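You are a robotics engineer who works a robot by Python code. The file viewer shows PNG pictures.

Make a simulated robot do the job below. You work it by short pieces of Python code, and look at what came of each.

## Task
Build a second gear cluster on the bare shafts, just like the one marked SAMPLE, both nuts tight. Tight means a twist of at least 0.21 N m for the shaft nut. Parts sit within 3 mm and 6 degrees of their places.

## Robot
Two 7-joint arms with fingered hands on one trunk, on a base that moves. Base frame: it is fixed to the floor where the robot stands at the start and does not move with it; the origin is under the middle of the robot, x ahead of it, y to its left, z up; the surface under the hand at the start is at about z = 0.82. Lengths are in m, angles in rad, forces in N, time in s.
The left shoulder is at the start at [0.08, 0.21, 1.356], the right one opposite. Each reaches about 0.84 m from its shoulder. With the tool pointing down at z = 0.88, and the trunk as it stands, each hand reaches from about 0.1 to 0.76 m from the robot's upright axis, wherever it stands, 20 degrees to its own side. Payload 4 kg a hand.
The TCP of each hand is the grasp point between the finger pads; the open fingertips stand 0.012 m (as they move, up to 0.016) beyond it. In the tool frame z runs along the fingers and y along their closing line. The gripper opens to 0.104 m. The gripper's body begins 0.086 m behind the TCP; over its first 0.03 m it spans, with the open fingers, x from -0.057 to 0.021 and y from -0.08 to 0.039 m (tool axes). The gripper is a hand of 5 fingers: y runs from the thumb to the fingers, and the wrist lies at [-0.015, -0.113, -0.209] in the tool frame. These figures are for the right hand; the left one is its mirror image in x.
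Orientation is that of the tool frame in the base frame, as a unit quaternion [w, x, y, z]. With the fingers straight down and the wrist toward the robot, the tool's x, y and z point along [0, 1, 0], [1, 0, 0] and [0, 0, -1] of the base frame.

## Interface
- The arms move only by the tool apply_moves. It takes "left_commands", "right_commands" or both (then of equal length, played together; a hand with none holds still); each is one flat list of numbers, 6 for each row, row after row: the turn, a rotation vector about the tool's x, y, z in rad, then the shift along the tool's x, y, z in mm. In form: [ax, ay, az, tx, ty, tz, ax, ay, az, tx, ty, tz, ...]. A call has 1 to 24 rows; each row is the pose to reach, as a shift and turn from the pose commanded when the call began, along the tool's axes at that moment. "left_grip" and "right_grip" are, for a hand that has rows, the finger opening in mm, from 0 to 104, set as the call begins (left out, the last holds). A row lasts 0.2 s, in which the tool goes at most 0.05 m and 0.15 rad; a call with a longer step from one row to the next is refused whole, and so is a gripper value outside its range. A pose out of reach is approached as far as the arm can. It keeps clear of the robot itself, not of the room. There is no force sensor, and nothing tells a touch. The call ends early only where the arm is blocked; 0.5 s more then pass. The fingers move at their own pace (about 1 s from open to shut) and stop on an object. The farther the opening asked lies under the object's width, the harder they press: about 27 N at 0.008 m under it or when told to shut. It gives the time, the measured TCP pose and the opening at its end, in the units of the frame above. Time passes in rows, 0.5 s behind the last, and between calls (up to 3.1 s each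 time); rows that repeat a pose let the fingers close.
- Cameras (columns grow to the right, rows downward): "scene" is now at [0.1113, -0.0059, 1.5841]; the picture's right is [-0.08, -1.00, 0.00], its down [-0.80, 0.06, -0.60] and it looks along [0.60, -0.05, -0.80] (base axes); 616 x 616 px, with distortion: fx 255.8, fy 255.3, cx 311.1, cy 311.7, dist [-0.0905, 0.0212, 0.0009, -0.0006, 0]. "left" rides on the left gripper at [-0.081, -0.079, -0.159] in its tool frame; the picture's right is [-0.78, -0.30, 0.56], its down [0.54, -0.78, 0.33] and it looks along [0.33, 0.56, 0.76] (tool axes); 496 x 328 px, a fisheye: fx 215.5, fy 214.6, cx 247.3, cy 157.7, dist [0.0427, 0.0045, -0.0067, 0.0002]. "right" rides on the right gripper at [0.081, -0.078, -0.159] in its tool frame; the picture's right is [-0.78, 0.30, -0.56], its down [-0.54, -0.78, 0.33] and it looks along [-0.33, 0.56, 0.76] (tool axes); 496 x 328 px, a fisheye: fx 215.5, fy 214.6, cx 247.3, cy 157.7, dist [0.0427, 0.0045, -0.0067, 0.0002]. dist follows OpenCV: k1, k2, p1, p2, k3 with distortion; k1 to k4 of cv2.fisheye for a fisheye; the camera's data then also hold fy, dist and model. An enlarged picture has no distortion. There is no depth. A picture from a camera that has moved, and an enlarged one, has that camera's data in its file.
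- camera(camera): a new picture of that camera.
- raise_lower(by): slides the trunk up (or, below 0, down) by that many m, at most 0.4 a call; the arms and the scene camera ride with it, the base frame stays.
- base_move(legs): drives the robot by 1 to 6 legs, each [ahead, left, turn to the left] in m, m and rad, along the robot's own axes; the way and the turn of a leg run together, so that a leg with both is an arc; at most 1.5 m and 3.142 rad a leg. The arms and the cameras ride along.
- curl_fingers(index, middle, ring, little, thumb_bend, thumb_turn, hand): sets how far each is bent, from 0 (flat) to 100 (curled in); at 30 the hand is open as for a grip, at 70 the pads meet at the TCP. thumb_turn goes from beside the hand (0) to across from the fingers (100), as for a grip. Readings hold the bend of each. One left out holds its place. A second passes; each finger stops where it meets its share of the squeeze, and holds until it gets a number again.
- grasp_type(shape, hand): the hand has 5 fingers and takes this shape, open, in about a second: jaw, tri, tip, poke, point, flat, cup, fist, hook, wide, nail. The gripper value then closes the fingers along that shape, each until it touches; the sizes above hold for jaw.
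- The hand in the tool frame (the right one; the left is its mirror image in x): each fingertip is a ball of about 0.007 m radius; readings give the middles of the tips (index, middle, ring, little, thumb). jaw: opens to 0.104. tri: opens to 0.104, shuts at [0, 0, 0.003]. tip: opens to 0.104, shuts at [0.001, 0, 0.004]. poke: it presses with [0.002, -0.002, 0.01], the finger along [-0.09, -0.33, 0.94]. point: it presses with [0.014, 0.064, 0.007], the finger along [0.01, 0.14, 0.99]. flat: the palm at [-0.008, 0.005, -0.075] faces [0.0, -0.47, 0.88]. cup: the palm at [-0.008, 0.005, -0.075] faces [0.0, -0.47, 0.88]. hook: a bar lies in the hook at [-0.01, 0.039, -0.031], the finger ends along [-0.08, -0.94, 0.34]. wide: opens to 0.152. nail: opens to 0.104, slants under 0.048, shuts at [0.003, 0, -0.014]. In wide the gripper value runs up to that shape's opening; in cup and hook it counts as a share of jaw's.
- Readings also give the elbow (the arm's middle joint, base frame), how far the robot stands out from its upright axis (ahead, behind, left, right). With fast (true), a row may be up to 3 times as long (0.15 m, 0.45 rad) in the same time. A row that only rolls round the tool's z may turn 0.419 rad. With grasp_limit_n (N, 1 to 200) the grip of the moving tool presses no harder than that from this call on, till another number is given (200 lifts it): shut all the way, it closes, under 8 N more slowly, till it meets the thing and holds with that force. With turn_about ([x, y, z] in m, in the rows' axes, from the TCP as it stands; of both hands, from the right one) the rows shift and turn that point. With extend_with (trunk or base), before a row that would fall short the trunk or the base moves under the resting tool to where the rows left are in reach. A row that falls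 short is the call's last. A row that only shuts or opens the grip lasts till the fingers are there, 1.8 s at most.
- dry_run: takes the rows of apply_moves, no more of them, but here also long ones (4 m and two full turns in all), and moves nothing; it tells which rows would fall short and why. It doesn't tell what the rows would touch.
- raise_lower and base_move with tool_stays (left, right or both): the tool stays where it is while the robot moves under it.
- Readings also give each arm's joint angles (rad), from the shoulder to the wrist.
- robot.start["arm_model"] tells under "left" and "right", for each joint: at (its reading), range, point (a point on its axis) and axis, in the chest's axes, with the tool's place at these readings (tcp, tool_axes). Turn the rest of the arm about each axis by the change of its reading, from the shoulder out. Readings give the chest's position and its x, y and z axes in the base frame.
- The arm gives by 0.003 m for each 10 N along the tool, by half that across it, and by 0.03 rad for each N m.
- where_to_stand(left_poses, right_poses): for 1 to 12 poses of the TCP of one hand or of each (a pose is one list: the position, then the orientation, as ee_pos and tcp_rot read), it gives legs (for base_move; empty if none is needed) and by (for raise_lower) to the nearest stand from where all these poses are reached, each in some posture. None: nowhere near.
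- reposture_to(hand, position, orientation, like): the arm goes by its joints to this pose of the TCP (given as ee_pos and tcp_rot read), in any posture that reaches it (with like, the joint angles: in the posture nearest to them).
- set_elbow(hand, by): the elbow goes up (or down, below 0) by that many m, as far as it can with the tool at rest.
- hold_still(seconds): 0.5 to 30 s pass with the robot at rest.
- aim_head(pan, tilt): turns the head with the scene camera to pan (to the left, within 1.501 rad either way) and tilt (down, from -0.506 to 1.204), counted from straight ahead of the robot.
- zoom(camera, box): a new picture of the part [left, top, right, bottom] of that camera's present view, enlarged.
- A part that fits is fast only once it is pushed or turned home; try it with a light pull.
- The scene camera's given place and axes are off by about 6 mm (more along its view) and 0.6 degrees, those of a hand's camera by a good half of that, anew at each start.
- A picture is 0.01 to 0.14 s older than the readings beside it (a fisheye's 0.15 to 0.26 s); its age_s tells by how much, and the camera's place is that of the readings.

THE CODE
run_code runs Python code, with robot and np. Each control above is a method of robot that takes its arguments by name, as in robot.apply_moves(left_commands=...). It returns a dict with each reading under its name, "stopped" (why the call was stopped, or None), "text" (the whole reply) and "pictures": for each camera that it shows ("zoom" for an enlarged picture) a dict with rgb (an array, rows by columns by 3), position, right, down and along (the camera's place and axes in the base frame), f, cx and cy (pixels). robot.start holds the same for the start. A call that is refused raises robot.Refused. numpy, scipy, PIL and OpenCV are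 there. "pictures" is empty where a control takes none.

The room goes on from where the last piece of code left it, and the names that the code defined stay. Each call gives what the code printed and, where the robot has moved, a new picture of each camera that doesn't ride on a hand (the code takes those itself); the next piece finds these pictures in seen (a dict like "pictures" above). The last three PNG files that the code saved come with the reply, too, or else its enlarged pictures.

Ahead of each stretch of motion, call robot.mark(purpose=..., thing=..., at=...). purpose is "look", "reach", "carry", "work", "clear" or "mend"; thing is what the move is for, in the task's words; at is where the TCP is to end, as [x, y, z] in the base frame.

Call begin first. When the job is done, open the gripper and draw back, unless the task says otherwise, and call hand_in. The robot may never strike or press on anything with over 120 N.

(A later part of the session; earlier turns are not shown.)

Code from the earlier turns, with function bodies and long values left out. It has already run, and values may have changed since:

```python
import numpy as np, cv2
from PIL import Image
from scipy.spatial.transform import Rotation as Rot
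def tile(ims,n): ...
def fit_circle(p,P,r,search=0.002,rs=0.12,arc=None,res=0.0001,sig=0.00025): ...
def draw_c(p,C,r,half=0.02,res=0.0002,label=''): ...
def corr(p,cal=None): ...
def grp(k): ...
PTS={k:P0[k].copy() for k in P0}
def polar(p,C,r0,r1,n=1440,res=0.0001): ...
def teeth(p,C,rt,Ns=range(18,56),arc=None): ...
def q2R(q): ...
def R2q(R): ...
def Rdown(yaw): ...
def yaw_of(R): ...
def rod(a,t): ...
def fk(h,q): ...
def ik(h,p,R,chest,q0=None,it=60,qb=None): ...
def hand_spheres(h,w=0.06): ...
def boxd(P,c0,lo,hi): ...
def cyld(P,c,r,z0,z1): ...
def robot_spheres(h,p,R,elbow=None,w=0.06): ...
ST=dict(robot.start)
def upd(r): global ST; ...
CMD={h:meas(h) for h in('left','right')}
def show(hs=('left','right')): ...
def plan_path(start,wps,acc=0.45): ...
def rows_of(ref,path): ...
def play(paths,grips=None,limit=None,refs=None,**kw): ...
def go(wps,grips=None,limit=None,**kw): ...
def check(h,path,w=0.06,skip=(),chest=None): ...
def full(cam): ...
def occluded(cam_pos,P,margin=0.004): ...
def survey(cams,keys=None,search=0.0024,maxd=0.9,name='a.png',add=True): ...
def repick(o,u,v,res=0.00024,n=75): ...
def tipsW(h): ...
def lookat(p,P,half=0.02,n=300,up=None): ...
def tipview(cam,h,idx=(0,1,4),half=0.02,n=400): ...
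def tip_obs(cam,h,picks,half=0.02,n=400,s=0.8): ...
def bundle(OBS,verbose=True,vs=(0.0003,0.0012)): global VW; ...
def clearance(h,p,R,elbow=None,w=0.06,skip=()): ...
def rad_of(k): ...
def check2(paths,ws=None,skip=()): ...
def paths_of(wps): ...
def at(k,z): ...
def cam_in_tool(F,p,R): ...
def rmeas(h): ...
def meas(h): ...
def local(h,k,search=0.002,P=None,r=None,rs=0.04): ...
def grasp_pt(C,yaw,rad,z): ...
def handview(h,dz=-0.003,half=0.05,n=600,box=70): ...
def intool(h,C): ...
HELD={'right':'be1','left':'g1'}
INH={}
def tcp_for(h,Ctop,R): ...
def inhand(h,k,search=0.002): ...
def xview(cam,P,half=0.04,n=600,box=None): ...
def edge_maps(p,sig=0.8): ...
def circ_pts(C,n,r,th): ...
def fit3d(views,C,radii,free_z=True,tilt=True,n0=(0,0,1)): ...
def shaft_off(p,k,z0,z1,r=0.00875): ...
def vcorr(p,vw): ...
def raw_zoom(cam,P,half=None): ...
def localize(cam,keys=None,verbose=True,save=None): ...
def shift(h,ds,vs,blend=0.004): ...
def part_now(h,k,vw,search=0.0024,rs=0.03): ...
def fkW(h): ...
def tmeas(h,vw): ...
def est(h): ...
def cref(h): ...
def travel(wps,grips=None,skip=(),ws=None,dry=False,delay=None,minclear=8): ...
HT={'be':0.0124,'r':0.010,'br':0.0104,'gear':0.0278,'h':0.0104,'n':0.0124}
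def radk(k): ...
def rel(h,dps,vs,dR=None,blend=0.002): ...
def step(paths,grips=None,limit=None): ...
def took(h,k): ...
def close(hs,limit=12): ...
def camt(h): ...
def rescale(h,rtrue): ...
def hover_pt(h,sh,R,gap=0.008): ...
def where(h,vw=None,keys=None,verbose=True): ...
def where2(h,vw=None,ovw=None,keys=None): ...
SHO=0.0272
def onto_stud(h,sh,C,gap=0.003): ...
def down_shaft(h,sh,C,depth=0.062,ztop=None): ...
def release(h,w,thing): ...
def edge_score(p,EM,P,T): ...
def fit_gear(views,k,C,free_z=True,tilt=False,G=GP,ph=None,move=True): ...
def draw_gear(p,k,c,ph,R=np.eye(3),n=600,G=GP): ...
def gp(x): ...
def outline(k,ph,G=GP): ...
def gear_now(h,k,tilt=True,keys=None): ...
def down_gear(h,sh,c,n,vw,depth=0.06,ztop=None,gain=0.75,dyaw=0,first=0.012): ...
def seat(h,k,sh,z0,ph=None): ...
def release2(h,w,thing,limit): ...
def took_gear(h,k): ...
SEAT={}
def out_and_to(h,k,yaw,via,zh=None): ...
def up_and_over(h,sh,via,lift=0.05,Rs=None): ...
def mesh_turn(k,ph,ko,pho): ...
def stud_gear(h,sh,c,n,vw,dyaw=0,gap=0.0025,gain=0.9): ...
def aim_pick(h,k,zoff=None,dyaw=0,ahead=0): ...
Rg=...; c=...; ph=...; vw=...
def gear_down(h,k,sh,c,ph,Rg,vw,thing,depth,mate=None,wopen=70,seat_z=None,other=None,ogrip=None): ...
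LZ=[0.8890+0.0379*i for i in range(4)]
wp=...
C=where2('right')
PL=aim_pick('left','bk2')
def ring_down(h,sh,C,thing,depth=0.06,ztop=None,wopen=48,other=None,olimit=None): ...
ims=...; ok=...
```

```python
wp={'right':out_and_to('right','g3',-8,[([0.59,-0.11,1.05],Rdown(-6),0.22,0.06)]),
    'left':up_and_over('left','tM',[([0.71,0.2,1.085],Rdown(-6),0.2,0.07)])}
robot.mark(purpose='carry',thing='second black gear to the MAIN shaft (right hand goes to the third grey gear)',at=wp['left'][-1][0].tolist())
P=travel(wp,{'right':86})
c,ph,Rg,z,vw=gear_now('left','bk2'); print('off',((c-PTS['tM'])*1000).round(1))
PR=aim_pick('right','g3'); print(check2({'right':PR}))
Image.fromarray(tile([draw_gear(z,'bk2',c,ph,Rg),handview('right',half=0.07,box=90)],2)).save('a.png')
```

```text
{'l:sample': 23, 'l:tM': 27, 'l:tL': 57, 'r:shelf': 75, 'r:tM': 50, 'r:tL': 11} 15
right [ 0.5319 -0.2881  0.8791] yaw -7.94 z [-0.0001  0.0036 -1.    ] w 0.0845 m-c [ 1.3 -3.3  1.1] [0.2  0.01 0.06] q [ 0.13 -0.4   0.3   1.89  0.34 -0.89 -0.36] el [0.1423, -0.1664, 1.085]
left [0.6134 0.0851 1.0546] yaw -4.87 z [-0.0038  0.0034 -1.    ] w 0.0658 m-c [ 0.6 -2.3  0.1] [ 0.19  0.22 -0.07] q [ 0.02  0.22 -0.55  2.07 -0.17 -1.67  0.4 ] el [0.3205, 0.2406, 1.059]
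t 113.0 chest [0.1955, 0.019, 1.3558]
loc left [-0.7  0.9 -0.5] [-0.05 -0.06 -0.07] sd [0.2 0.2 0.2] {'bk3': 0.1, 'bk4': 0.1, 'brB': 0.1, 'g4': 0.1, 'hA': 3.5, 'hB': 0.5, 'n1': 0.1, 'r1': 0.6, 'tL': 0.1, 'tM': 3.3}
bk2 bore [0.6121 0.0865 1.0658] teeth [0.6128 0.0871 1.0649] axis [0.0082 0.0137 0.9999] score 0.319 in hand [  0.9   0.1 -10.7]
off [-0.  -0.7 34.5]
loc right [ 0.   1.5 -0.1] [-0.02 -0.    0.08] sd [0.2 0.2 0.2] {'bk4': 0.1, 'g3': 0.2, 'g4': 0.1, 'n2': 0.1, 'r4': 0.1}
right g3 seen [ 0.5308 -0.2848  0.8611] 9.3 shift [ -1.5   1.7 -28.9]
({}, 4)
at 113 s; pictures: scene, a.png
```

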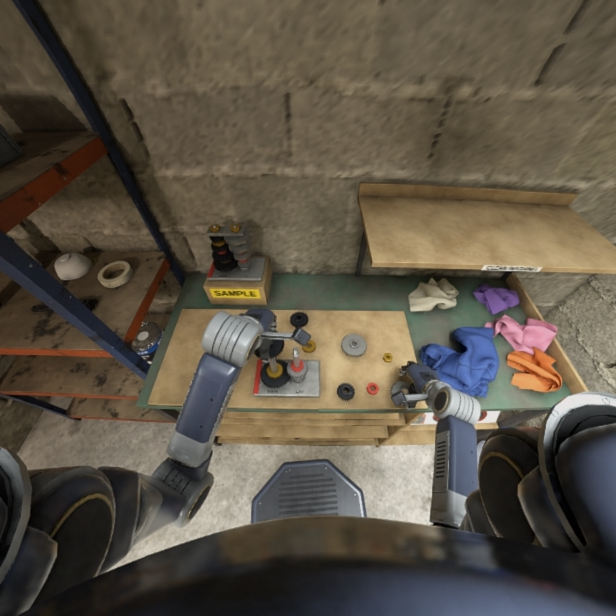

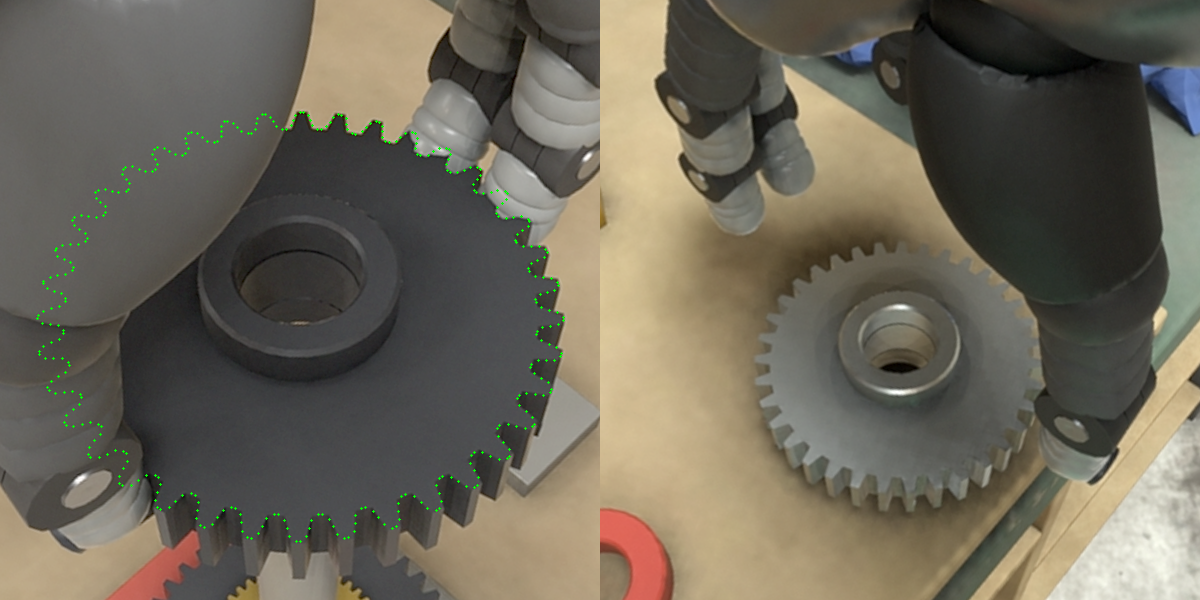

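```python
ok,ims=gear_down('left','bk2','tM',c,ph,Rg,vw,'second black gear down the MAIN shaft (right hand takes the third grey gear)',0.067,mate='g2',wopen=86,seat_z=LZ[1],other={'right':PR},ogrip=17)
print(ok)
if ok: ims.append(took_gear('right','g3'))
Image.fromarray(tile(ims,2)).save('a.png')
```

```text
shift [  0.2   0.9 -31.4] gap 6.7 turn [ 0.72 -0.4   3.71]
loc left [-0.6  0.1 -0.1] [-0.04 -0.07 -0.02] sd [0.1 0.1 0.2] {'bk3': 0.1, 'bk4': 0.1, 'brB': 0.1, 'g4': 0.2, 'hA': 1.0, 'hB': 0.2, 'n1': 0.1, 'tL': 0.1, 'tM': 0.1}
bk2 bore [0.6107 0.0877 1.0337] teeth [0.6113 0.088  1.0332] axis [-0.0056 -0.0056  1.    ] score 0.302 in hand [  0.   -0.1 -10.2]
off [-1.6  0.2  2.9] mesh -1.4040752127644216
shift [ 1.5 -0.3] -59.7 turn [-0.24  0.24 -1.4 ]
loc left [-0.6  1.   2.7] [-0.01 -0.05 -0.02] sd [0.1 0.2 0.2] {'bk3': 0.0, 'brB': 0.1, 'g4': 0.1, 'hB': 0.1, 'n1': 0.1, 'tL': 0.2, 'tM': 0.2}
bk2 bore [0.6133 0.088  0.9762] teeth [0.6137 0.0884 0.9756] axis [0.0023 0.0036 1.    ] score 0.281 in hand [  0.2  -0.6 -10.1]
off [  0.8   0.6 -54.7] aimed 0.9735067925347747 mesh 0.694000072949262
opened 0.0882
bk2 seat [0.6131 0.0882 0.9266] expected [0.6129 0.0878 0.9269] score 0.40
mesh 2.799526673493127
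True
loc right [-0.1  0.4  1.1] [ 0.   -0.03  0.03] sd [0.2 0.2 0.2] {'bk4': 0.1, 'g4': 0.1, 'n2': 0.1, 'r4': 0.1}
loc right [-0.1  0.4  1.1] [ 0.   -0.03  0.03] sd [0.2 0.2 0.2] {'bk4': 0.1, 'g4': 0.1, 'n2': 0.1, 'r4': 0.1}
g3 bore [ 0.5302 -0.2845  0.8611] teeth [ 0.5303 -0.2847  0.8611] axis [0.0014 0.0005 1.    ] score 0.245 in hand [ -2.    1.2 -11.1]
tcp over board 16.8 w 0.0602 [[0.0092, 0.0383, 0.0036], [-0.0088, 0.0396, 0.004], [-0.0244, -0.0073, -0.0592], [-0.0363, -0.009, -0.0635], [0.0005, -0.0364, 0.0038]]
at 119 s; pictures: scene, a.png
```

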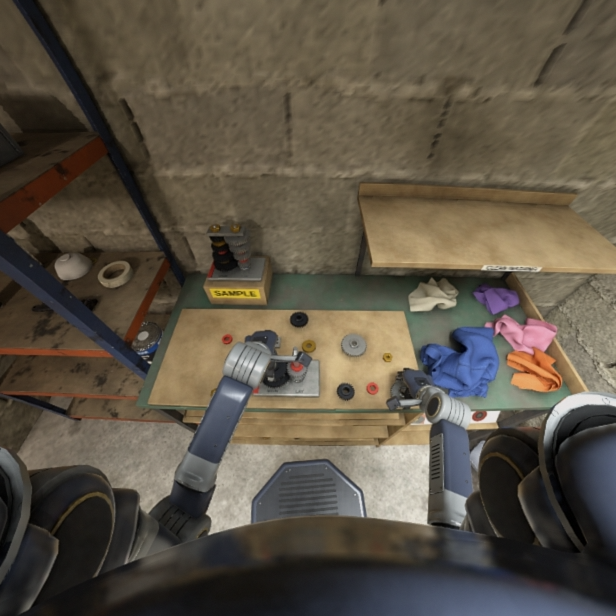

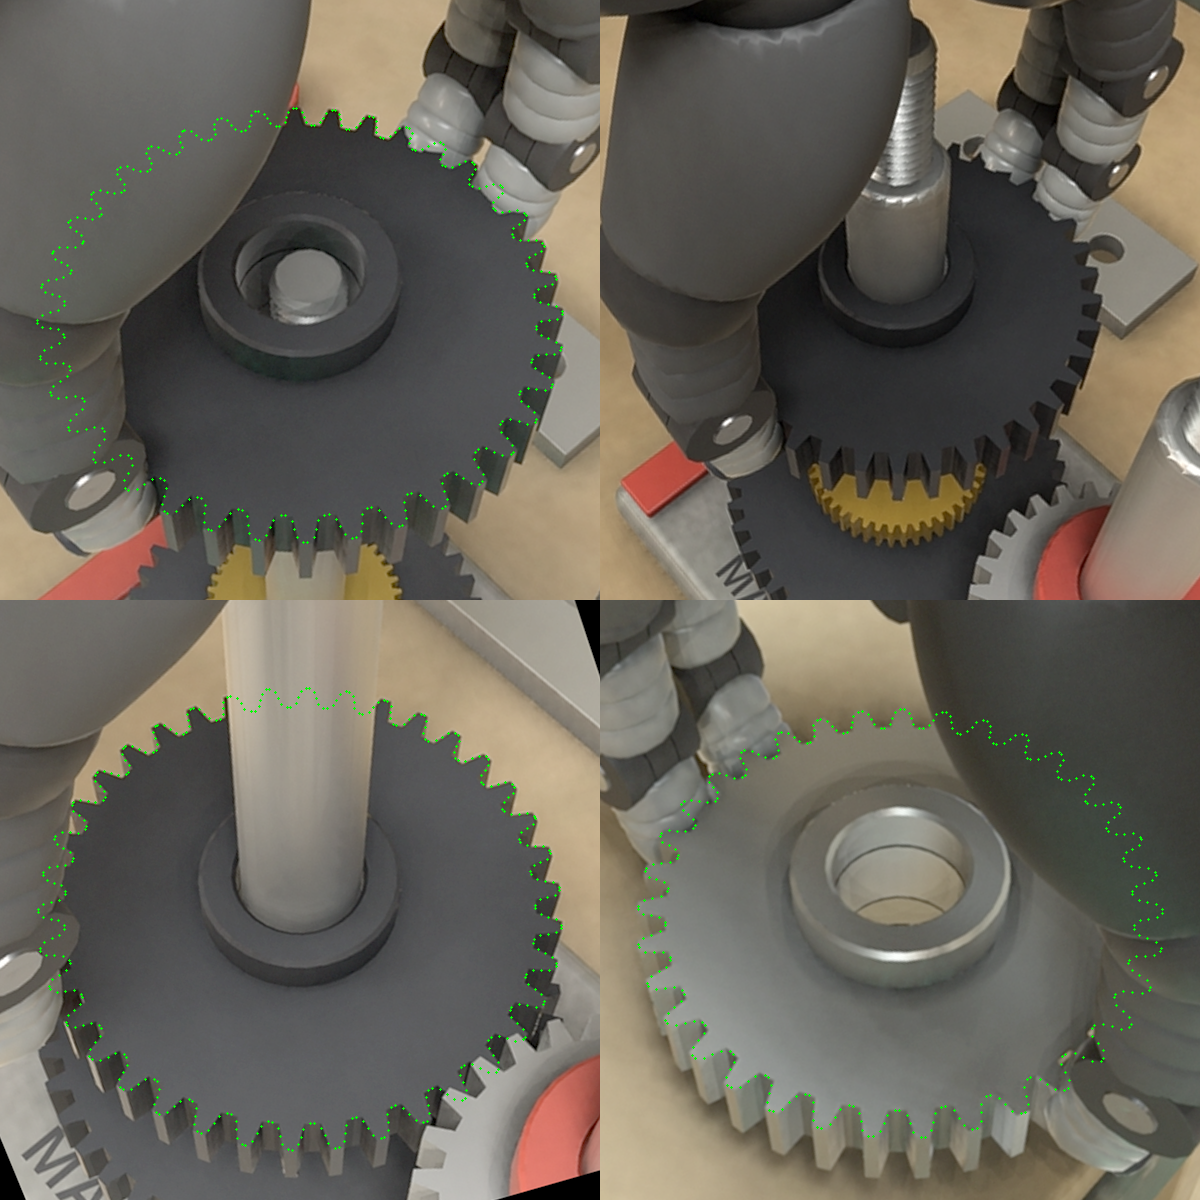

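```python
wp={'left':out_and_to('left','r1',-10,[([0.68,0.19,1.05],Rdown(-8),0.22,0.06)]),
    'right':up_and_over('right','tL',[([0.58,-0.13,1.085],Rdown(-6),0.2,0.07)])}
robot.mark(purpose='carry',thing='third grey gear to the LAY shaft (left hand goes to a red spacer)',at=wp['right'][-1][0].tolist())
P=travel(wp,{'left':48},ws={'left':0.06})
c,ph,Rg,z,vw=gear_now('right','g3'); print('off',((c-PTS['tL'])*1000).round(1))
PL=aim_pick('left','r1'); print(check2({'left':PL}))
Image.fromarray(tile([draw_gear(z,'g3',c,ph,Rg),handview('left')],2)).save('a.png')
```

```text
{'l:tM': 12, 'l:tL': 48, 'r:shelf': 73, 'r:tM': 54, 'r:tL': 25} 16
left [0.7626 0.2561 0.8612] yaw -9.98 z [-0.0012  0.0043 -1.    ] w 0.0483 m-c [-1.  -0.7 -1.8] [0.25 0.07 0.02] q [ 0.38  0.35 -0.32  1.18  0.3  -0.9  -0.34] el [0.3532, 0.2651, 1.0675]
right [0.6047 0.0248 1.0568] yaw -4.94 z [-0.0011 -0.001  -1.    ] w 0.0576 m-c [-1.3  0.4  1.7] [-0.06  0.06 -0.14] q [-0.43  0.35 -0.41  1.92 -0.38 -1.8   0.76] el [0.3494, -0.1616, 1.0665]
t 123.3 chest [0.1971, 0.0206, 1.3586]
loc right [-1.  -1.3  0.6] [-0.   -0.02  0.06] sd [0.2 0.3 0.2] {'bk3': 0.2, 'bk4': 0.2, 'brB': 1.7, 'hA': 0.1, 'hB': 0.1, 'n1': 0.1, 'r4': 0.1, 'tL': 0.6, 'tM': 0.4}
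g3 bore [0.6033 0.022  1.0685] teeth [0.6041 0.0211 1.0673] axis [ 0.0009 -0.0126  0.9999] score 0.242 in hand [-2.5  0.6 -9.9]
off [-3.  -1.2 37. ]
loc left [-1.3 -0.1  1.2] [-0.01  0.01 -0.01] sd [0.2 0.2 0.2] {'hA': 0.1, 'hB': 0.0, 'r1': 0.1}
left r1 seen [0.7636 0.2567 0.8432] 9.31 shift [  1.5   0.9 -18.3]
({}, 3)
at 123 s; pictures: scene, a.png
```

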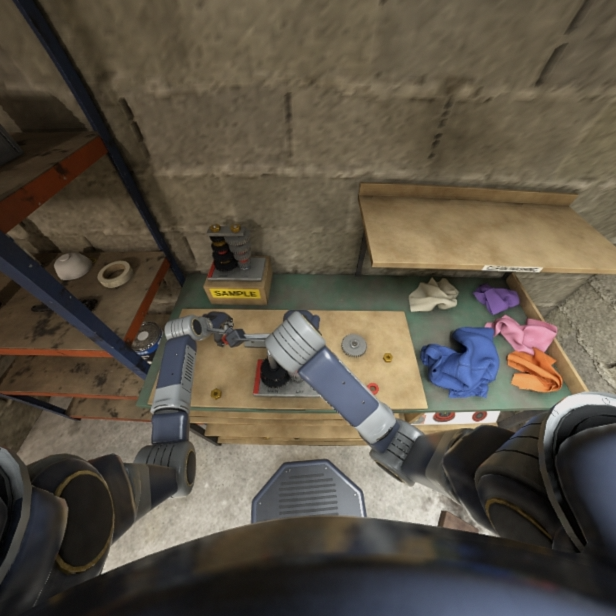

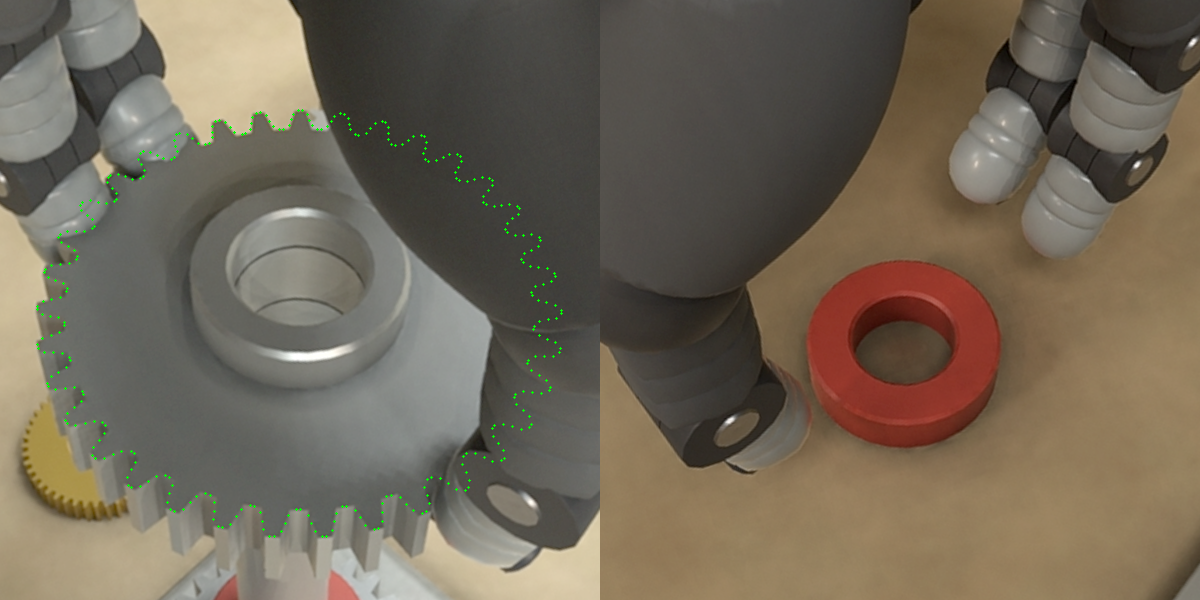

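```python
HG=0.75
def stud_gear(h,sh,c,n,vw,dyaw=0,gap=0.0025,gain=0.9):
    pT,RT_=tmeas(h,vw); Hh=HT[grp(HELD[h])]; INH[h]['c']=RT_.T@(c-pT)
    dR=Rot.from_rotvec([0,0,np.radians(dyaw)]).as_matrix()@Rot.from_rotvec(gain*np.cross(n,[0,0,1])).as_matrix()
    b=pT+dR@(c-Hh*n-pT); d=PTS[sh]+[0,0,-SHO+gap]-b; d[:2]*=HG; g=b[2]-PTS[sh][2]; print('shift',(d*1000).round(1),'gap %.1f'%(g*1000),'turn',np.degrees(Rot.from_matrix(dR).as_rotvec()).round(2))
    return rel(h,[[d[0],d[1],-max(0,g-0.003)],d],[0.025,0.045],dR,blend=0.001)
def onto_stud(h,sh,C,gap=0.003):
    d=PTS[sh]+[0,0,-SHO+gap+HT[grp(HELD[h])]]-C; d[:2]*=HG; print('shift',(d*1000).round(1))
    return rel(h,[[d[0],d[1],-0.005],d],[0.03,0.05])
ok,ims=gear_down('right','g3','tL',c,ph,Rg,vw,'third grey gear down the LAY shaft (left hand takes a red spacer)',0.068,wopen=80,seat_z=LZ[2],other={'left':PL},ogrip=12)
print(ok)
if ok: took('left','r1'); ims.append(handview('left'))
Image.fromarray(tile(ims,2)).save('a.png')
```

```text
shift [  2.2   0.8 -33.9] gap 9.2 turn [-0.65 -0.05  0.  ]
loc right [-0.6 -1.   2.6] [ 0.11 -0.01  0.06] sd [0.2 0.2 0.2] {'bk3': 0.1, 'bk4': 0.1, 'brB': 2.2, 'hA': 0.2, 'hB': 0.2, 'r4': 0.1, 'tL': 0.1, 'tM': 0.2}
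g3 bore [0.6086 0.0212 1.0324] teeth [0.6077 0.0212 1.0317] axis [-0.0043 -0.0111  0.9999] score 0.234 in hand [-3.3  0.9 -9.2]
off [ 0.6 -1.1  1.4] mesh 0
shift [-0.6  1. ] -60.1 turn [-0.48  0.18  0.  ]
loc right [-1.6 -0.1  0.7] [0.07 0.   0.05] sd [0.1 0.1 0.1] {'bk3': 0.1, 'bk4': 0.1, 'hA': 0.1, 'hB': 0.1, 'r1': 0.1, 'r4': 0.2, 'tL': 0.1, 'tM': 0.1}
g3 bore [0.6066 0.0222 0.9731] teeth [0.607  0.022  0.9729] axis [ 0.0035 -0.0004  1.    ] score 0.207 in hand [-3.   0.8 -9.8]
off [ -0.1  -0.3 -57.4] aimed 0.9715954045904303 mesh 0
opened 0.0821
g3 seat [0.6073 0.0222 0.9644] expected [0.6071 0.0223 0.9648] score 0.27
mesh 0
True
loc left [-1.7  0.  -0.1] [-0.01  0.01  0.  ] sd [0.3 0.2 0.4] {'hA': 0.0, 'hB': 0.0}
left r1 in hand [-0.07  0.75  1.11] 9.3 tcp over board 11.1 w 0.0278
at 129 s; pictures: scene, a.png
```

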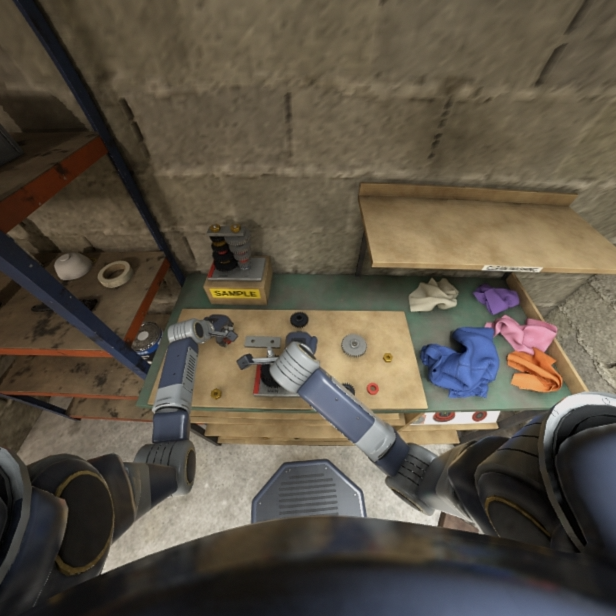

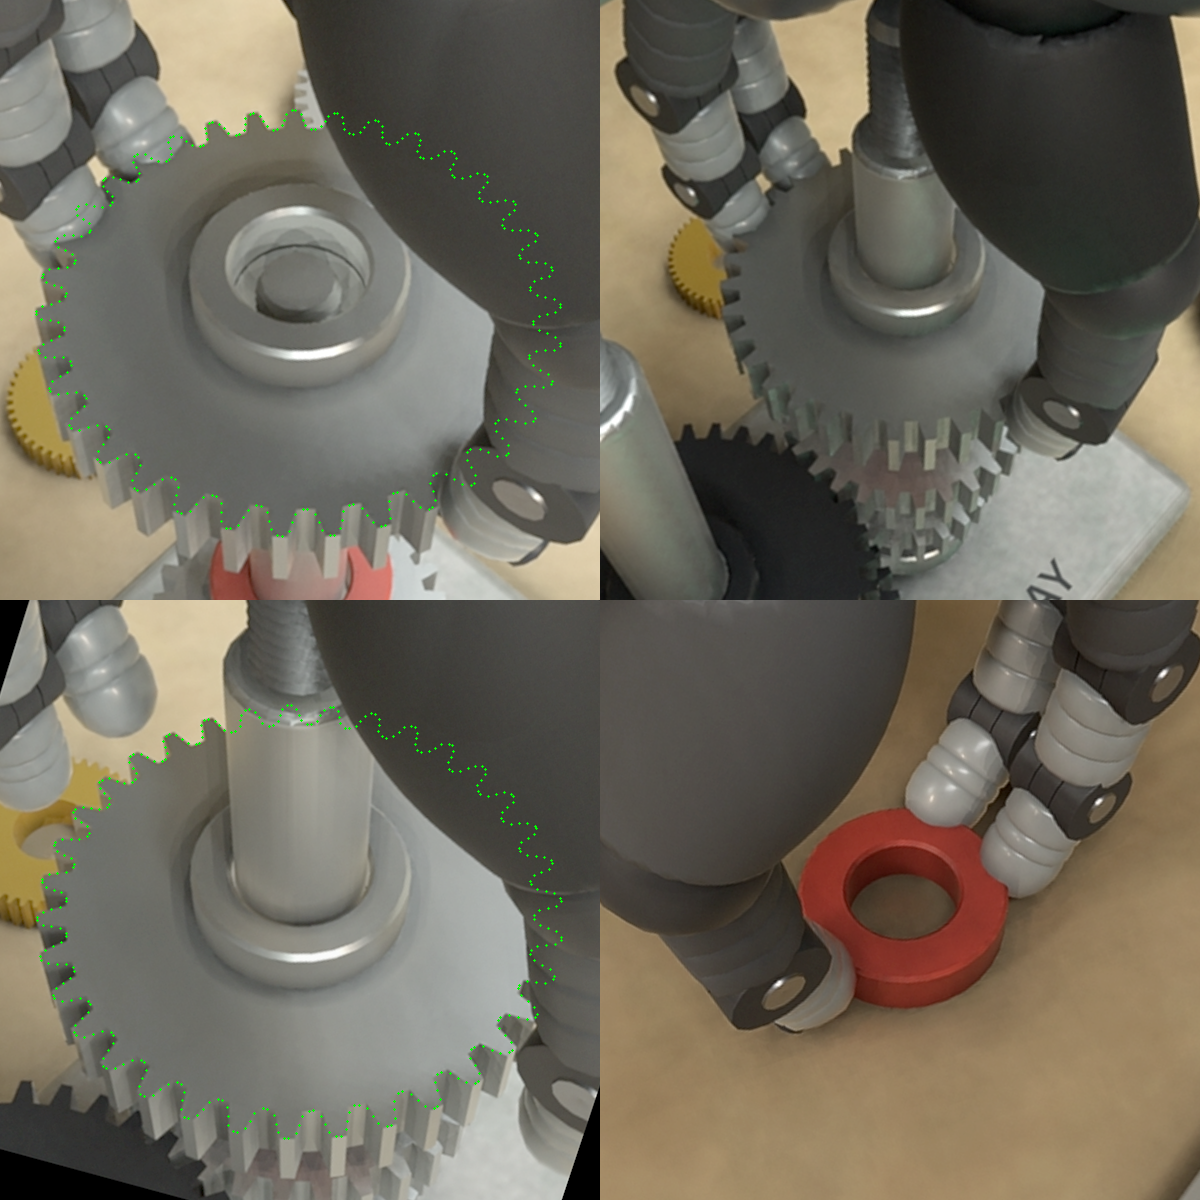

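```python
wp={'right':out_and_to('right','r4',-3,[([0.585,-0.12,1.04],Rdown(-5),0.22,0.06)]),
    'left':up_and_over('left','tM',[([0.68,0.21,1.075],Rdown(-6),0.2,0.07)])}
robot.mark(purpose='carry',thing='red spacer to the MAIN shaft (right hand goes to the last spacer)',at=wp['left'][-1][0].tolist())
P=travel(wp,{'right':48},ws={'right':0.06})
C=where2('left'); print('off',((C-PTS['tM'])*1000).round(1),ST['left_grip_width'])
PR=aim_pick('right','r4'); i0=handview('left')
assert np.linalg.norm((C-PTS['tM'])[:2])<0.006 and C[2]>1.043
ok,ims=ring_down('left','tM',C,'red spacer down the MAIN shaft (right hand grips the last spacer)',wopen=46,other=PR,olimit=12)
ims.append(xview('left',PTS['tM']-[0,0,0.1],0.04)[1])
if ok: took('right','r4'); ims.append(handview('right'))
Image.fromarray(tile(ims,2)).save('a.png')
```

```text
{'l:tM': 9, 'l:tL': 48, 'r:shelf': 77, 'r:tM': 42, 'r:tL': 7} 14
right [ 0.5562 -0.1977  0.8614] yaw -2.98 z [-0.0012  0.0002 -1.    ] w 0.0483 m-c [ 0.6  1.8 -1.6] [0.01 0.07 0.02] q [-0.02 -0.39  0.07  1.84  0.04 -0.81 -0.01] el [0.1431, -0.1891, 1.0867]
left [0.6126 0.0881 1.0475] yaw -5.04 z [ 0.0013 -0.0008 -1.    ] w 0.0279 m-c [ 0.4  0.2 -2. ] [-0.05 -0.08 -0.25] q [ 0.05  0.18 -0.57  2.07 -0.17 -1.63  0.39] el [0.3122, 0.2436, 1.0571]
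t 132.7 chest [0.1957, 0.0188, 1.3557]
loc left [-0.7 -0.7 -0.3] [-0.07 -0.08 -0.06] sd [0.2 0.2 0.2] {'bk3': 0.1, 'bk4': 0.1, 'brB': 0.1, 'g4': 0.0, 'hB': 0.1, 'n1': 0.1, 'tL': 0.1, 'tM': 0.3}
own [0.6122 0.0875 1.0461] r 9.29 by size [0.6123 0.0876 1.0458]
off [-0.6 -0.2 15.6] 0.0279
loc right [-1.  -0.8  1.1] [ 0.04 -0.02  0.02] sd [0.2 0.2 0.2] {'bk4': 0.1, 'brB': 0.2, 'g4': 0.1, 'r4': 0.0}
right r4 seen [ 0.5556 -0.1995  0.8432] 9.31 shift [ -0.5  -1.  -18.5]
shift [  0.5   0.2 -30.8]
loc left [-0.4  0.7 -0.2] [-0.02 -0.06  0.07] sd [0.1 0.1 0.2] {'bk3': 0.0, 'bk4': 0.1, 'brB': 0.1, 'g4': 0.1, 'hB': 0.1, 'n1': 0.1, 'tL': 0.1, 'tM': 0.1}
own [0.6131 0.0873 1.0172] r 9.33 by size [0.6128 0.0871 1.0177]
off [  0.1  -0.6 -12.9]
shift [-0.1  0.6] -48.2
slip [ 0.2  0.6 -0. ] 0.0275
opened 0.046
loc right [-0.5  0.4  1.9] [ 0.02  0.01 -0.  ] sd [0.2 0.2 0.3] {'bk4': 0.0, 'g4': 0.0}
right r4 in hand [-0.21  0.02  1.97] 8.94 tcp over board 12.0 w 0.0204
at 137 s; pictures: scene, a.png
```

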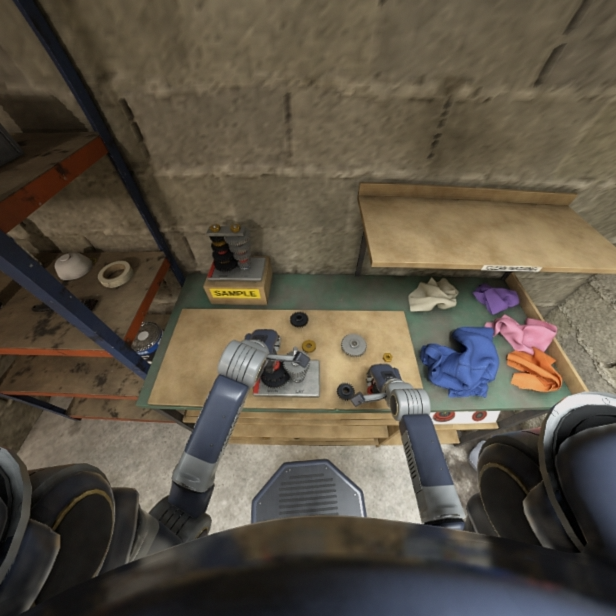

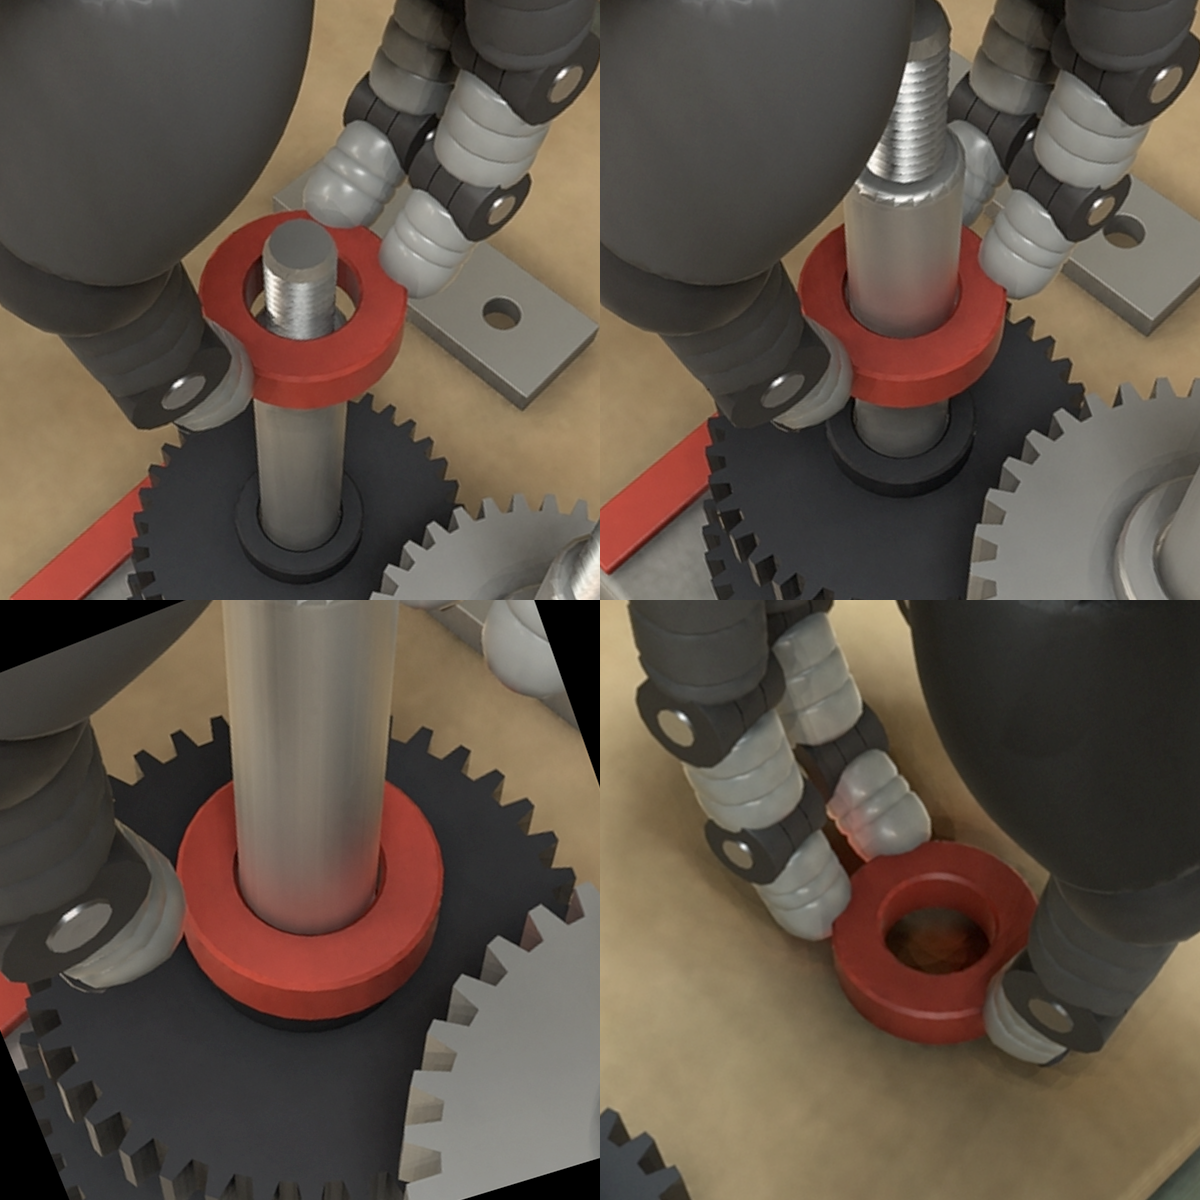

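```python
print(ST['right_fingertips'],ST['right_bend']); show(['right'])
vw=localize('right',['bk4','g4','brB','n2']); p,R=tmeas('right',vw)
z=vcorr(raw_zoom('right',p),vw)
for C0,n0 in((np.array([p[0],p[1],0.8432]),(0,0,1)),(np.array([p[0],p[1],0.846]),(-0.2,0,1))):
    C,n=fit3d([z],C0,[(0.0093,0),(0.0168,-0.0003)],n0=np.array(n0)/np.linalg.norm(n0)); print(C,n)
v,i2=xview('scene',p,0.05,box=30)
Image.fromarray(tile([handview('right',half=0.035),i2],2)).save('a.png')
```

```text
[[0.0101, 0.0112, 0.0048], [-0.0087, 0.0121, 0.005], [-0.025, -0.0055, -0.0646], [-0.0368, -0.006, -0.0705], [0.0003, -0.029, 0.0026]] [65.0, 66.0, 100.0, 100.0, 55.0, 100.0]
right [ 0.5573 -0.1999  0.8433] yaw -3.02 z [ 0.0075  0.0018 -1.    ] w 0.0204 m-c [ 2.2  0.6 -1.2] [ 0.1  -0.43 -0.02] q [-0.02 -0.39  0.08  1.78  0.04 -0.74 -0.02] el [0.1408, -0.1927, 1.0866]
t 137.2 chest [0.1953, 0.0189, 1.3557]
loc right [-0.5  0.4  1.9] [ 0.02  0.01 -0.  ] sd [0.2 0.2 0.3] {'bk4': 0.0, 'g4': 0.0}
[ 0.5565 -0.1996  0.8428] [-0.043   0.0542  0.9976]
[ 0.5569 -0.1997  0.8418] [-0.0666  0.0697  0.9953]
at 137 s; pictures: a.png
```

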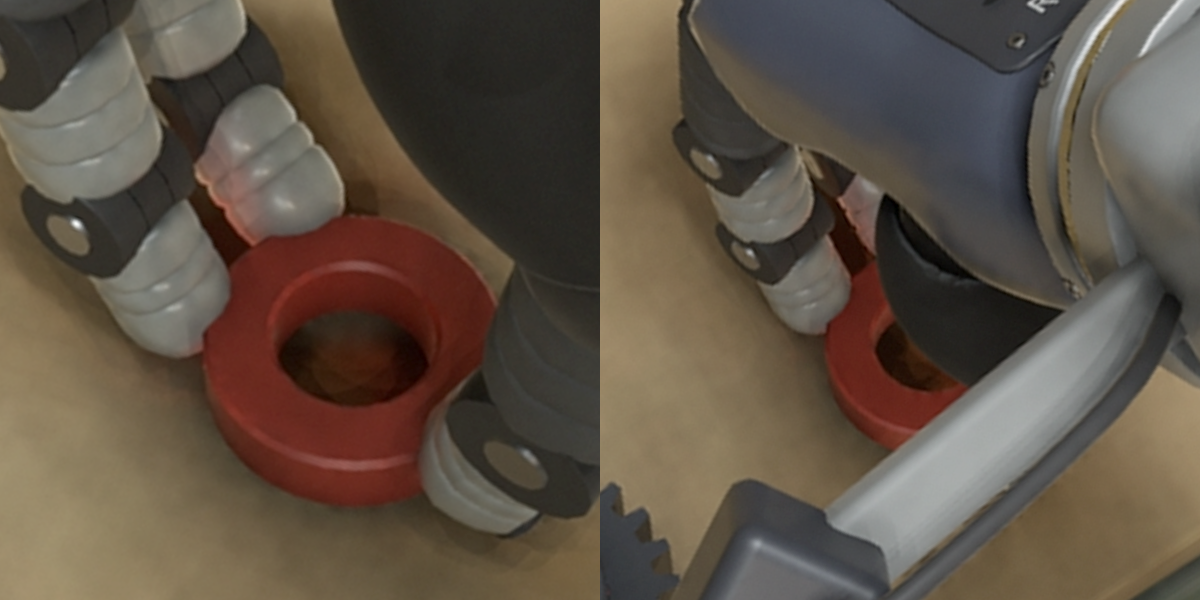

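```python
P0_=p+R@np.array([0,-0.0085,0]); P0_[2]=0.8432
C,rr,s=fit_circle(z,P0_,0.0093,0.003,0.03); print(C,rr); print(fit3d([z],C,[(0.0093,0),(0.0168,-0.0003)]))
INH['right']=dict(c=R.T@(C-p),r=rr); print(INH['right'])
Image.fromarray(draw_c(z,C,rr,0.025,0.0001)).save('a.png')
```

```text
[ 0.5484 -0.1995  0.8432] 0.009297385577610517
(array([ 0.5486, -0.1999,  0.8425]), array([-0.009 ,  0.0407,  0.9991]))
{'c': array([-0.0005, -0.0085,  0.002 ]), 'r': np.float64(0.009297385577610517)}
at 137 s; pictures: a.png
```

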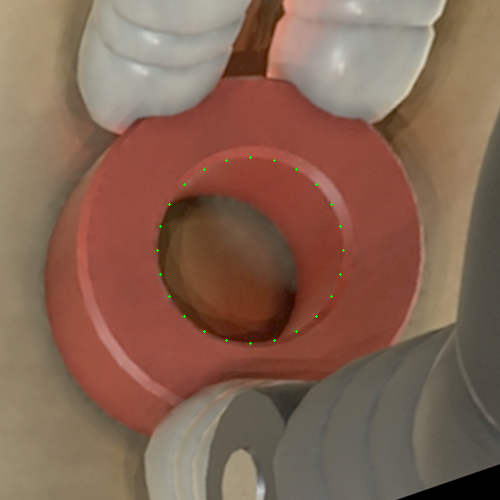

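```python
_clear0=clearance
STK={'tM':0.957,'tL':0.957}
def clearance(h,p,R,elbow=None,w=0.06,skip=()):
    d=_clear0(h,p,R,elbow,w,skip); P,r=robot_spheres(h,p,R,elbow,w); keep=np.linalg.norm(P-p,axis=1)>0.1
    d['stack']=min(round(float((cyld(P[keep],PTS[k],0.046,0.8,STK[k])-r[keep]).min()*1000)) for k in STK); return d
wp={'left':out_and_to('left','bk3',-48,[([0.74,0.085,1.05],Rdown(-35),0.22,0.06)])}
robot.mark(purpose='reach',thing='third black gear',at=wp['left'][-1][0].tolist())
P=travel(wp,{'left':80},dry=True)
q=ST['left_joint angles']
for p_,R_ in P['left'][5:]:
    q,e,el,wr=ik('left',p_,R_,np.array(ST['chest position']),q); print(p_.round(3),el.round(3),clearance('left',p_,R_,el,0.08))
print(robot.dry_run(left_commands=rows_of(CMD['left'],P['left']+[(at('bk3',0.85),Rdown(-48))]))['text'])
```

```text
{'l:tM': 9, 'l:tL': 52} 14
NOT MOVED []
[0.69  0.086 1.053] [0.381 0.252 1.077] {'shelf': 215, 'sample': 167, 'tM': 24, 'tL': 75, 'stack': 176}
[0.719 0.082 1.046] [0.402 0.256 1.086] {'shelf': 214, 'sample': 137, 'tM': 51, 'tL': 93, 'stack': 171}
[0.747 0.073 1.027] [0.421 0.257 1.096] {'shelf': 207, 'sample': 108, 'tM': 80, 'tL': 111, 'stack': 161}
[0.771 0.056 0.995] [0.433 0.252 1.103] {'shelf': 191, 'sample': 92, 'tM': 99, 'tL': 117, 'stack': 143}
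[0.79  0.037 0.96 ] [0.447 0.244 1.112] {'shelf': 180, 'sample': 88, 'tM': 89, 'tL': 92, 'stack': 130}
[0.809 0.02  0.927] [0.465 0.231 1.126] {'shelf': 178, 'sample': 91, 'tM': 71, 'tL': 78, 'stack': 120}
[0.82  0.01  0.906] [0.478 0.22  1.137] {'shelf': 181, 'sample': 91, 'tM': 61, 'tL': 75, 'stack': 105}
[0.821 0.008 0.89 ] [0.481 0.214 1.14 ] {'shelf': 188, 'sample': 92, 'tM': 54, 'tL': 72, 'stack': 91}
[0.821 0.008 0.878] [0.482 0.211 1.141] {'shelf': 194, 'sample': 92, 'tM': 48, 'tL': 69, 'stack': 81}
every row is in reach
left fingertips at the last pose, as now bent (base frame): [[0.836, -0.02, 0.847], [0.849, -0.008, 0.847], [0.836, 0.03, 0.908], [0.845, 0.038, 0.914], [0.802, 0.031, 0.848]]
at 137 s; pictures: scene
```

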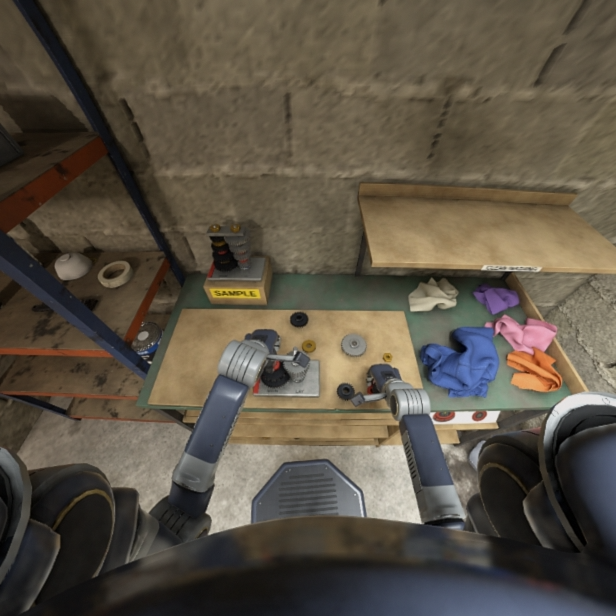

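```python
P=travel(wp,{'left':80})
PL=aim_pick('left','bk3'); print(check2({'left':PL}))
Image.fromarray(tile([handview('left',half=0.07,box=90),handview('right')],2)).save('a.png'); print(ST['right_fingertips'])
```

```text
{'l:tM': 9, 'l:tL': 52} 14
left [0.8233 0.0083 0.8785] yaw -47.96 z [ 0.0016  0.0063 -1.    ] w 0.0793 m-c [1.9 0.6 0.5] [ 0.36 -0.09  0.04] q [-0.11  0.81 -0.46  0.58  0.72 -0.8  -0.67] el [0.4804, 0.2147, 1.1376]
t 140.4 chest [0.1964, 0.0192, 1.3554]
loc left [-3.2  0.4  0.7] [-0.01  0.02  0.01] sd [0.2 0.2 0.2] {'bk3': 0.1, 'brB': 0.1, 'g4': 0.1}
left bk3 seen [0.8214 0.0077 0.8611] 9.35 shift [  1.   -0.7 -29.1]
({'l:tM': 35, 'l:tL': 69, 'l:stack': 58}, 4)
[[0.0101, 0.0112, 0.0048], [-0.0087, 0.0121, 0.005], [-0.0251, -0.0048, -0.0647], [-0.0368, -0.006, -0.0705], [0.0003, -0.029, 0.0026]]
at 140 s; pictures: scene, a.png
```

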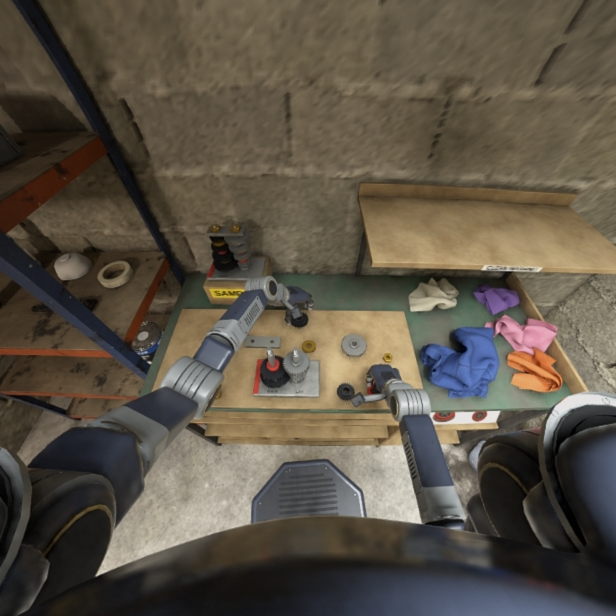

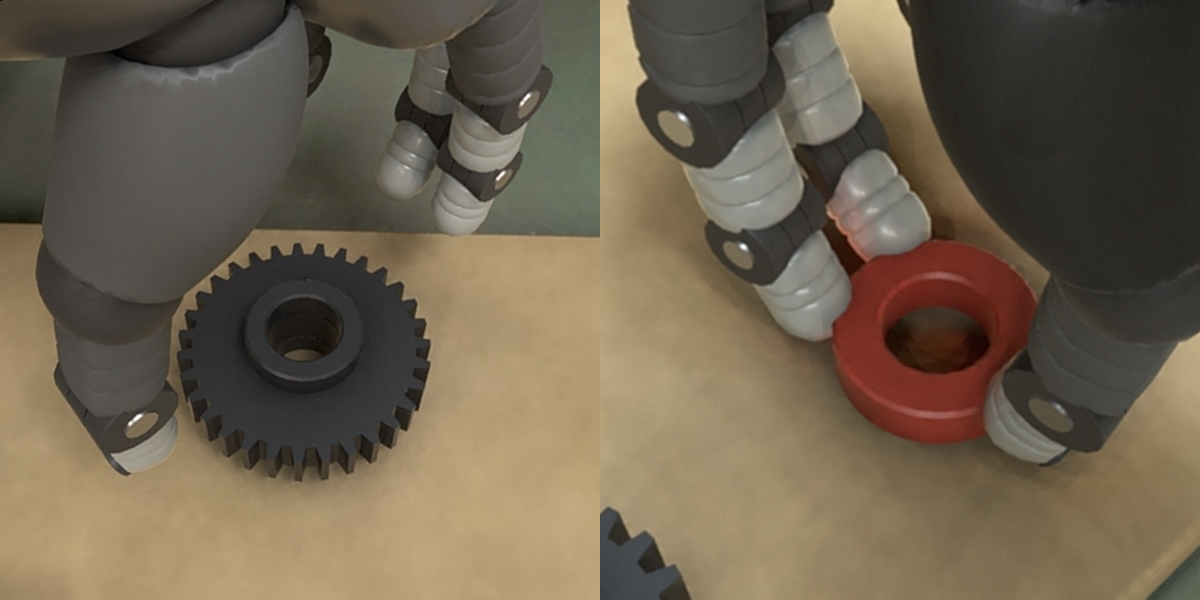

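```python
robot.mark(purpose='reach',thing='third black gear',at=PL[-1][0].tolist())
step({'left':PL}); close(['left'],16); i0=took_gear('left','bk3')
assert 0.045<ST['left_grip_width']<0.062
wp={'left':up_and_over('left','tM',[([0.735,0.08,1.085],Rdown(-30),0.2,0.07)])}
robot.mark(purpose='carry',thing='third black gear to the MAIN shaft',at=wp['left'][-1][0].tolist())
P=travel(wp); c,ph,Rg,z,vw=gear_now('left','bk3'); print('off',((c-PTS['tM'])*1000).round(1))
Image.fromarray(tile([i0,draw_gear(z,'bk3',c,ph,Rg)],2)).save('a.png')
```

```text
loc left [-2.1 -0.7  0.1] [ 0.    0.01 -0.  ] sd [0.7 0.3 1. ] {'brB': 0.0}
loc left [-2.1 -0.7  0.1] [ 0.    0.01 -0.  ] sd [0.7 0.3 1. ] {'brB': 0.0}
bk3 bore [0.8201 0.0081 0.8611] teeth [0.8211 0.0081 0.8602] axis [ 0.0027 -0.0038  1.    ] score 0.302 in hand [ -0.3   0.4 -12. ]
tcp over board 15.0 w 0.0516 [[-0.0097, 0.0333, 0.0038], [0.0091, 0.033, 0.0042], [0.025, -0.0078, -0.0606], [0.0362, -0.0081, -0.0676], [0.0008, -0.0347, 0.0027]]
{'l:tM': 21, 'l:tL': 54, 'l:stack': 67} 15
left [0.6128 0.086  1.0541] yaw -5.03 z [ 0.0021  0.0002 -1.    ] w 0.0511 m-c [ 0.3 -2.1 -0. ] [ 0.01 -0.12 -0.23] q [ 0.06  0.22 -0.59  2.08 -0.16 -1.68  0.41] el [0.3226, 0.2429, 1.0604]
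t 147.0 chest [0.1951, 0.0194, 1.357]
loc left [-0.5  1.2  3.2] [-0.   -0.05 -0.03] sd [0.2 0.2 0.3] {'bk4': 0.3, 'brB': 0.1, 'g4': 0.3, 'hA': 0.3, 'hB': 0.9, 'n1': 1.2, 'tL': 0.2, 'tM': 0.6}
bk3 bore [0.6117 0.0868 1.0695] teeth [0.6129 0.0876 1.0679] axis [-0.0075 -0.024   0.9997] score 0.324 in hand [  0.3   0.5 -10.4]
off [ 0.  -0.2 37.5]
at 147 s; pictures: scene, a.png
```

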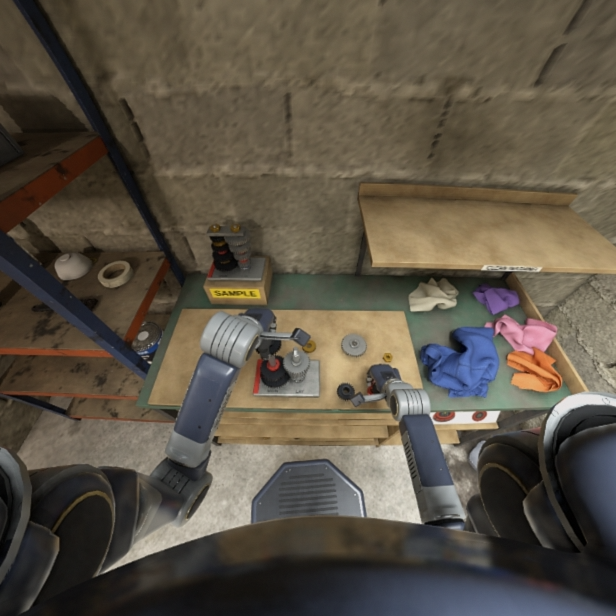

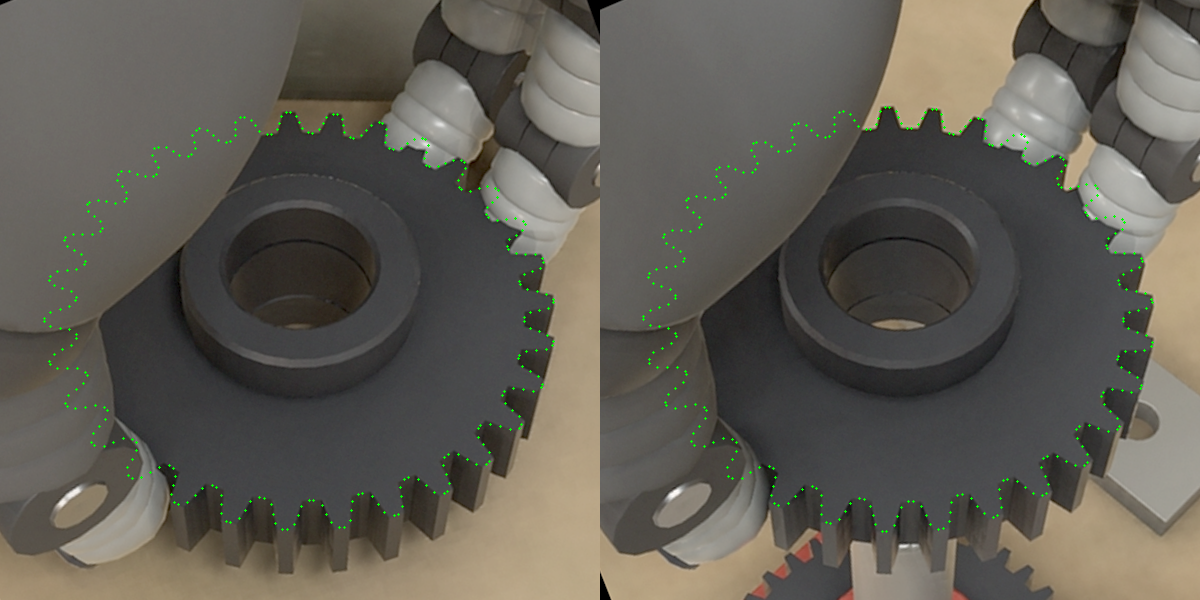

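```python
ok,ims=gear_down('left','bk3','tM',c,ph,Rg,vw,'third black gear down the MAIN shaft',0.067,mate='g3',wopen=72,seat_z=LZ[2])
print(ok); Image.fromarray(tile(ims,3)).save('a.png')
```

```text
shift [ -0.1  -0.1 -34.4] gap 9.7 turn [-1.23  0.41 -2.39]
loc left [ 0.1  1.7 -0.1] [-0.05 -0.05 -0.08] sd [0.2 0.2 0.3] {'bk4': 1.2, 'brB': 1.4, 'g4': 1.8, 'hA': 0.1, 'hB': 2.0, 'n1': 2.4, 'tL': 0.0, 'tM': 0.8}
bk3 bore [0.6132 0.088  1.0304] teeth [0.6135 0.0881 1.0303] axis [0.0059 0.0217 0.9997] score 0.324 in hand [  0.7   0.4 -10.4]
off [ 0.6  0.3 -0. ] mesh -0.4832814071822795
shift [-0.5 -0.1] -56.6 turn [ 0.93 -0.26 -0.48]
loc left [-0.1  0.9  1.3] [-0.05 -0.08  0.08] sd [0.2 0.1 0.2] {'bk4': 0.7, 'brB': 0.1, 'g4': 0.1, 'hA': 0.1, 'hB': 0.1, 'n1': 0.1, 'tL': 0.4, 'tM': 0.0}
bk3 bore [0.6127 0.0885 0.9761] teeth [0.6127 0.0884 0.9764] axis [0.0062 0.0202 0.9998] score 0.282 in hand [  0.9   0.9 -10.7]
off [ -0.2   0.6 -53.9] aimed 0.9737270644265099 mesh 1.2346512548143118
opened 0.0735
bk3 seat [0.6136 0.0884 0.9644] expected [0.6129 0.0878 0.9648] score 0.34
mesh 2.337685407004315
True
at 153 s; pictures: scene, a.png
```

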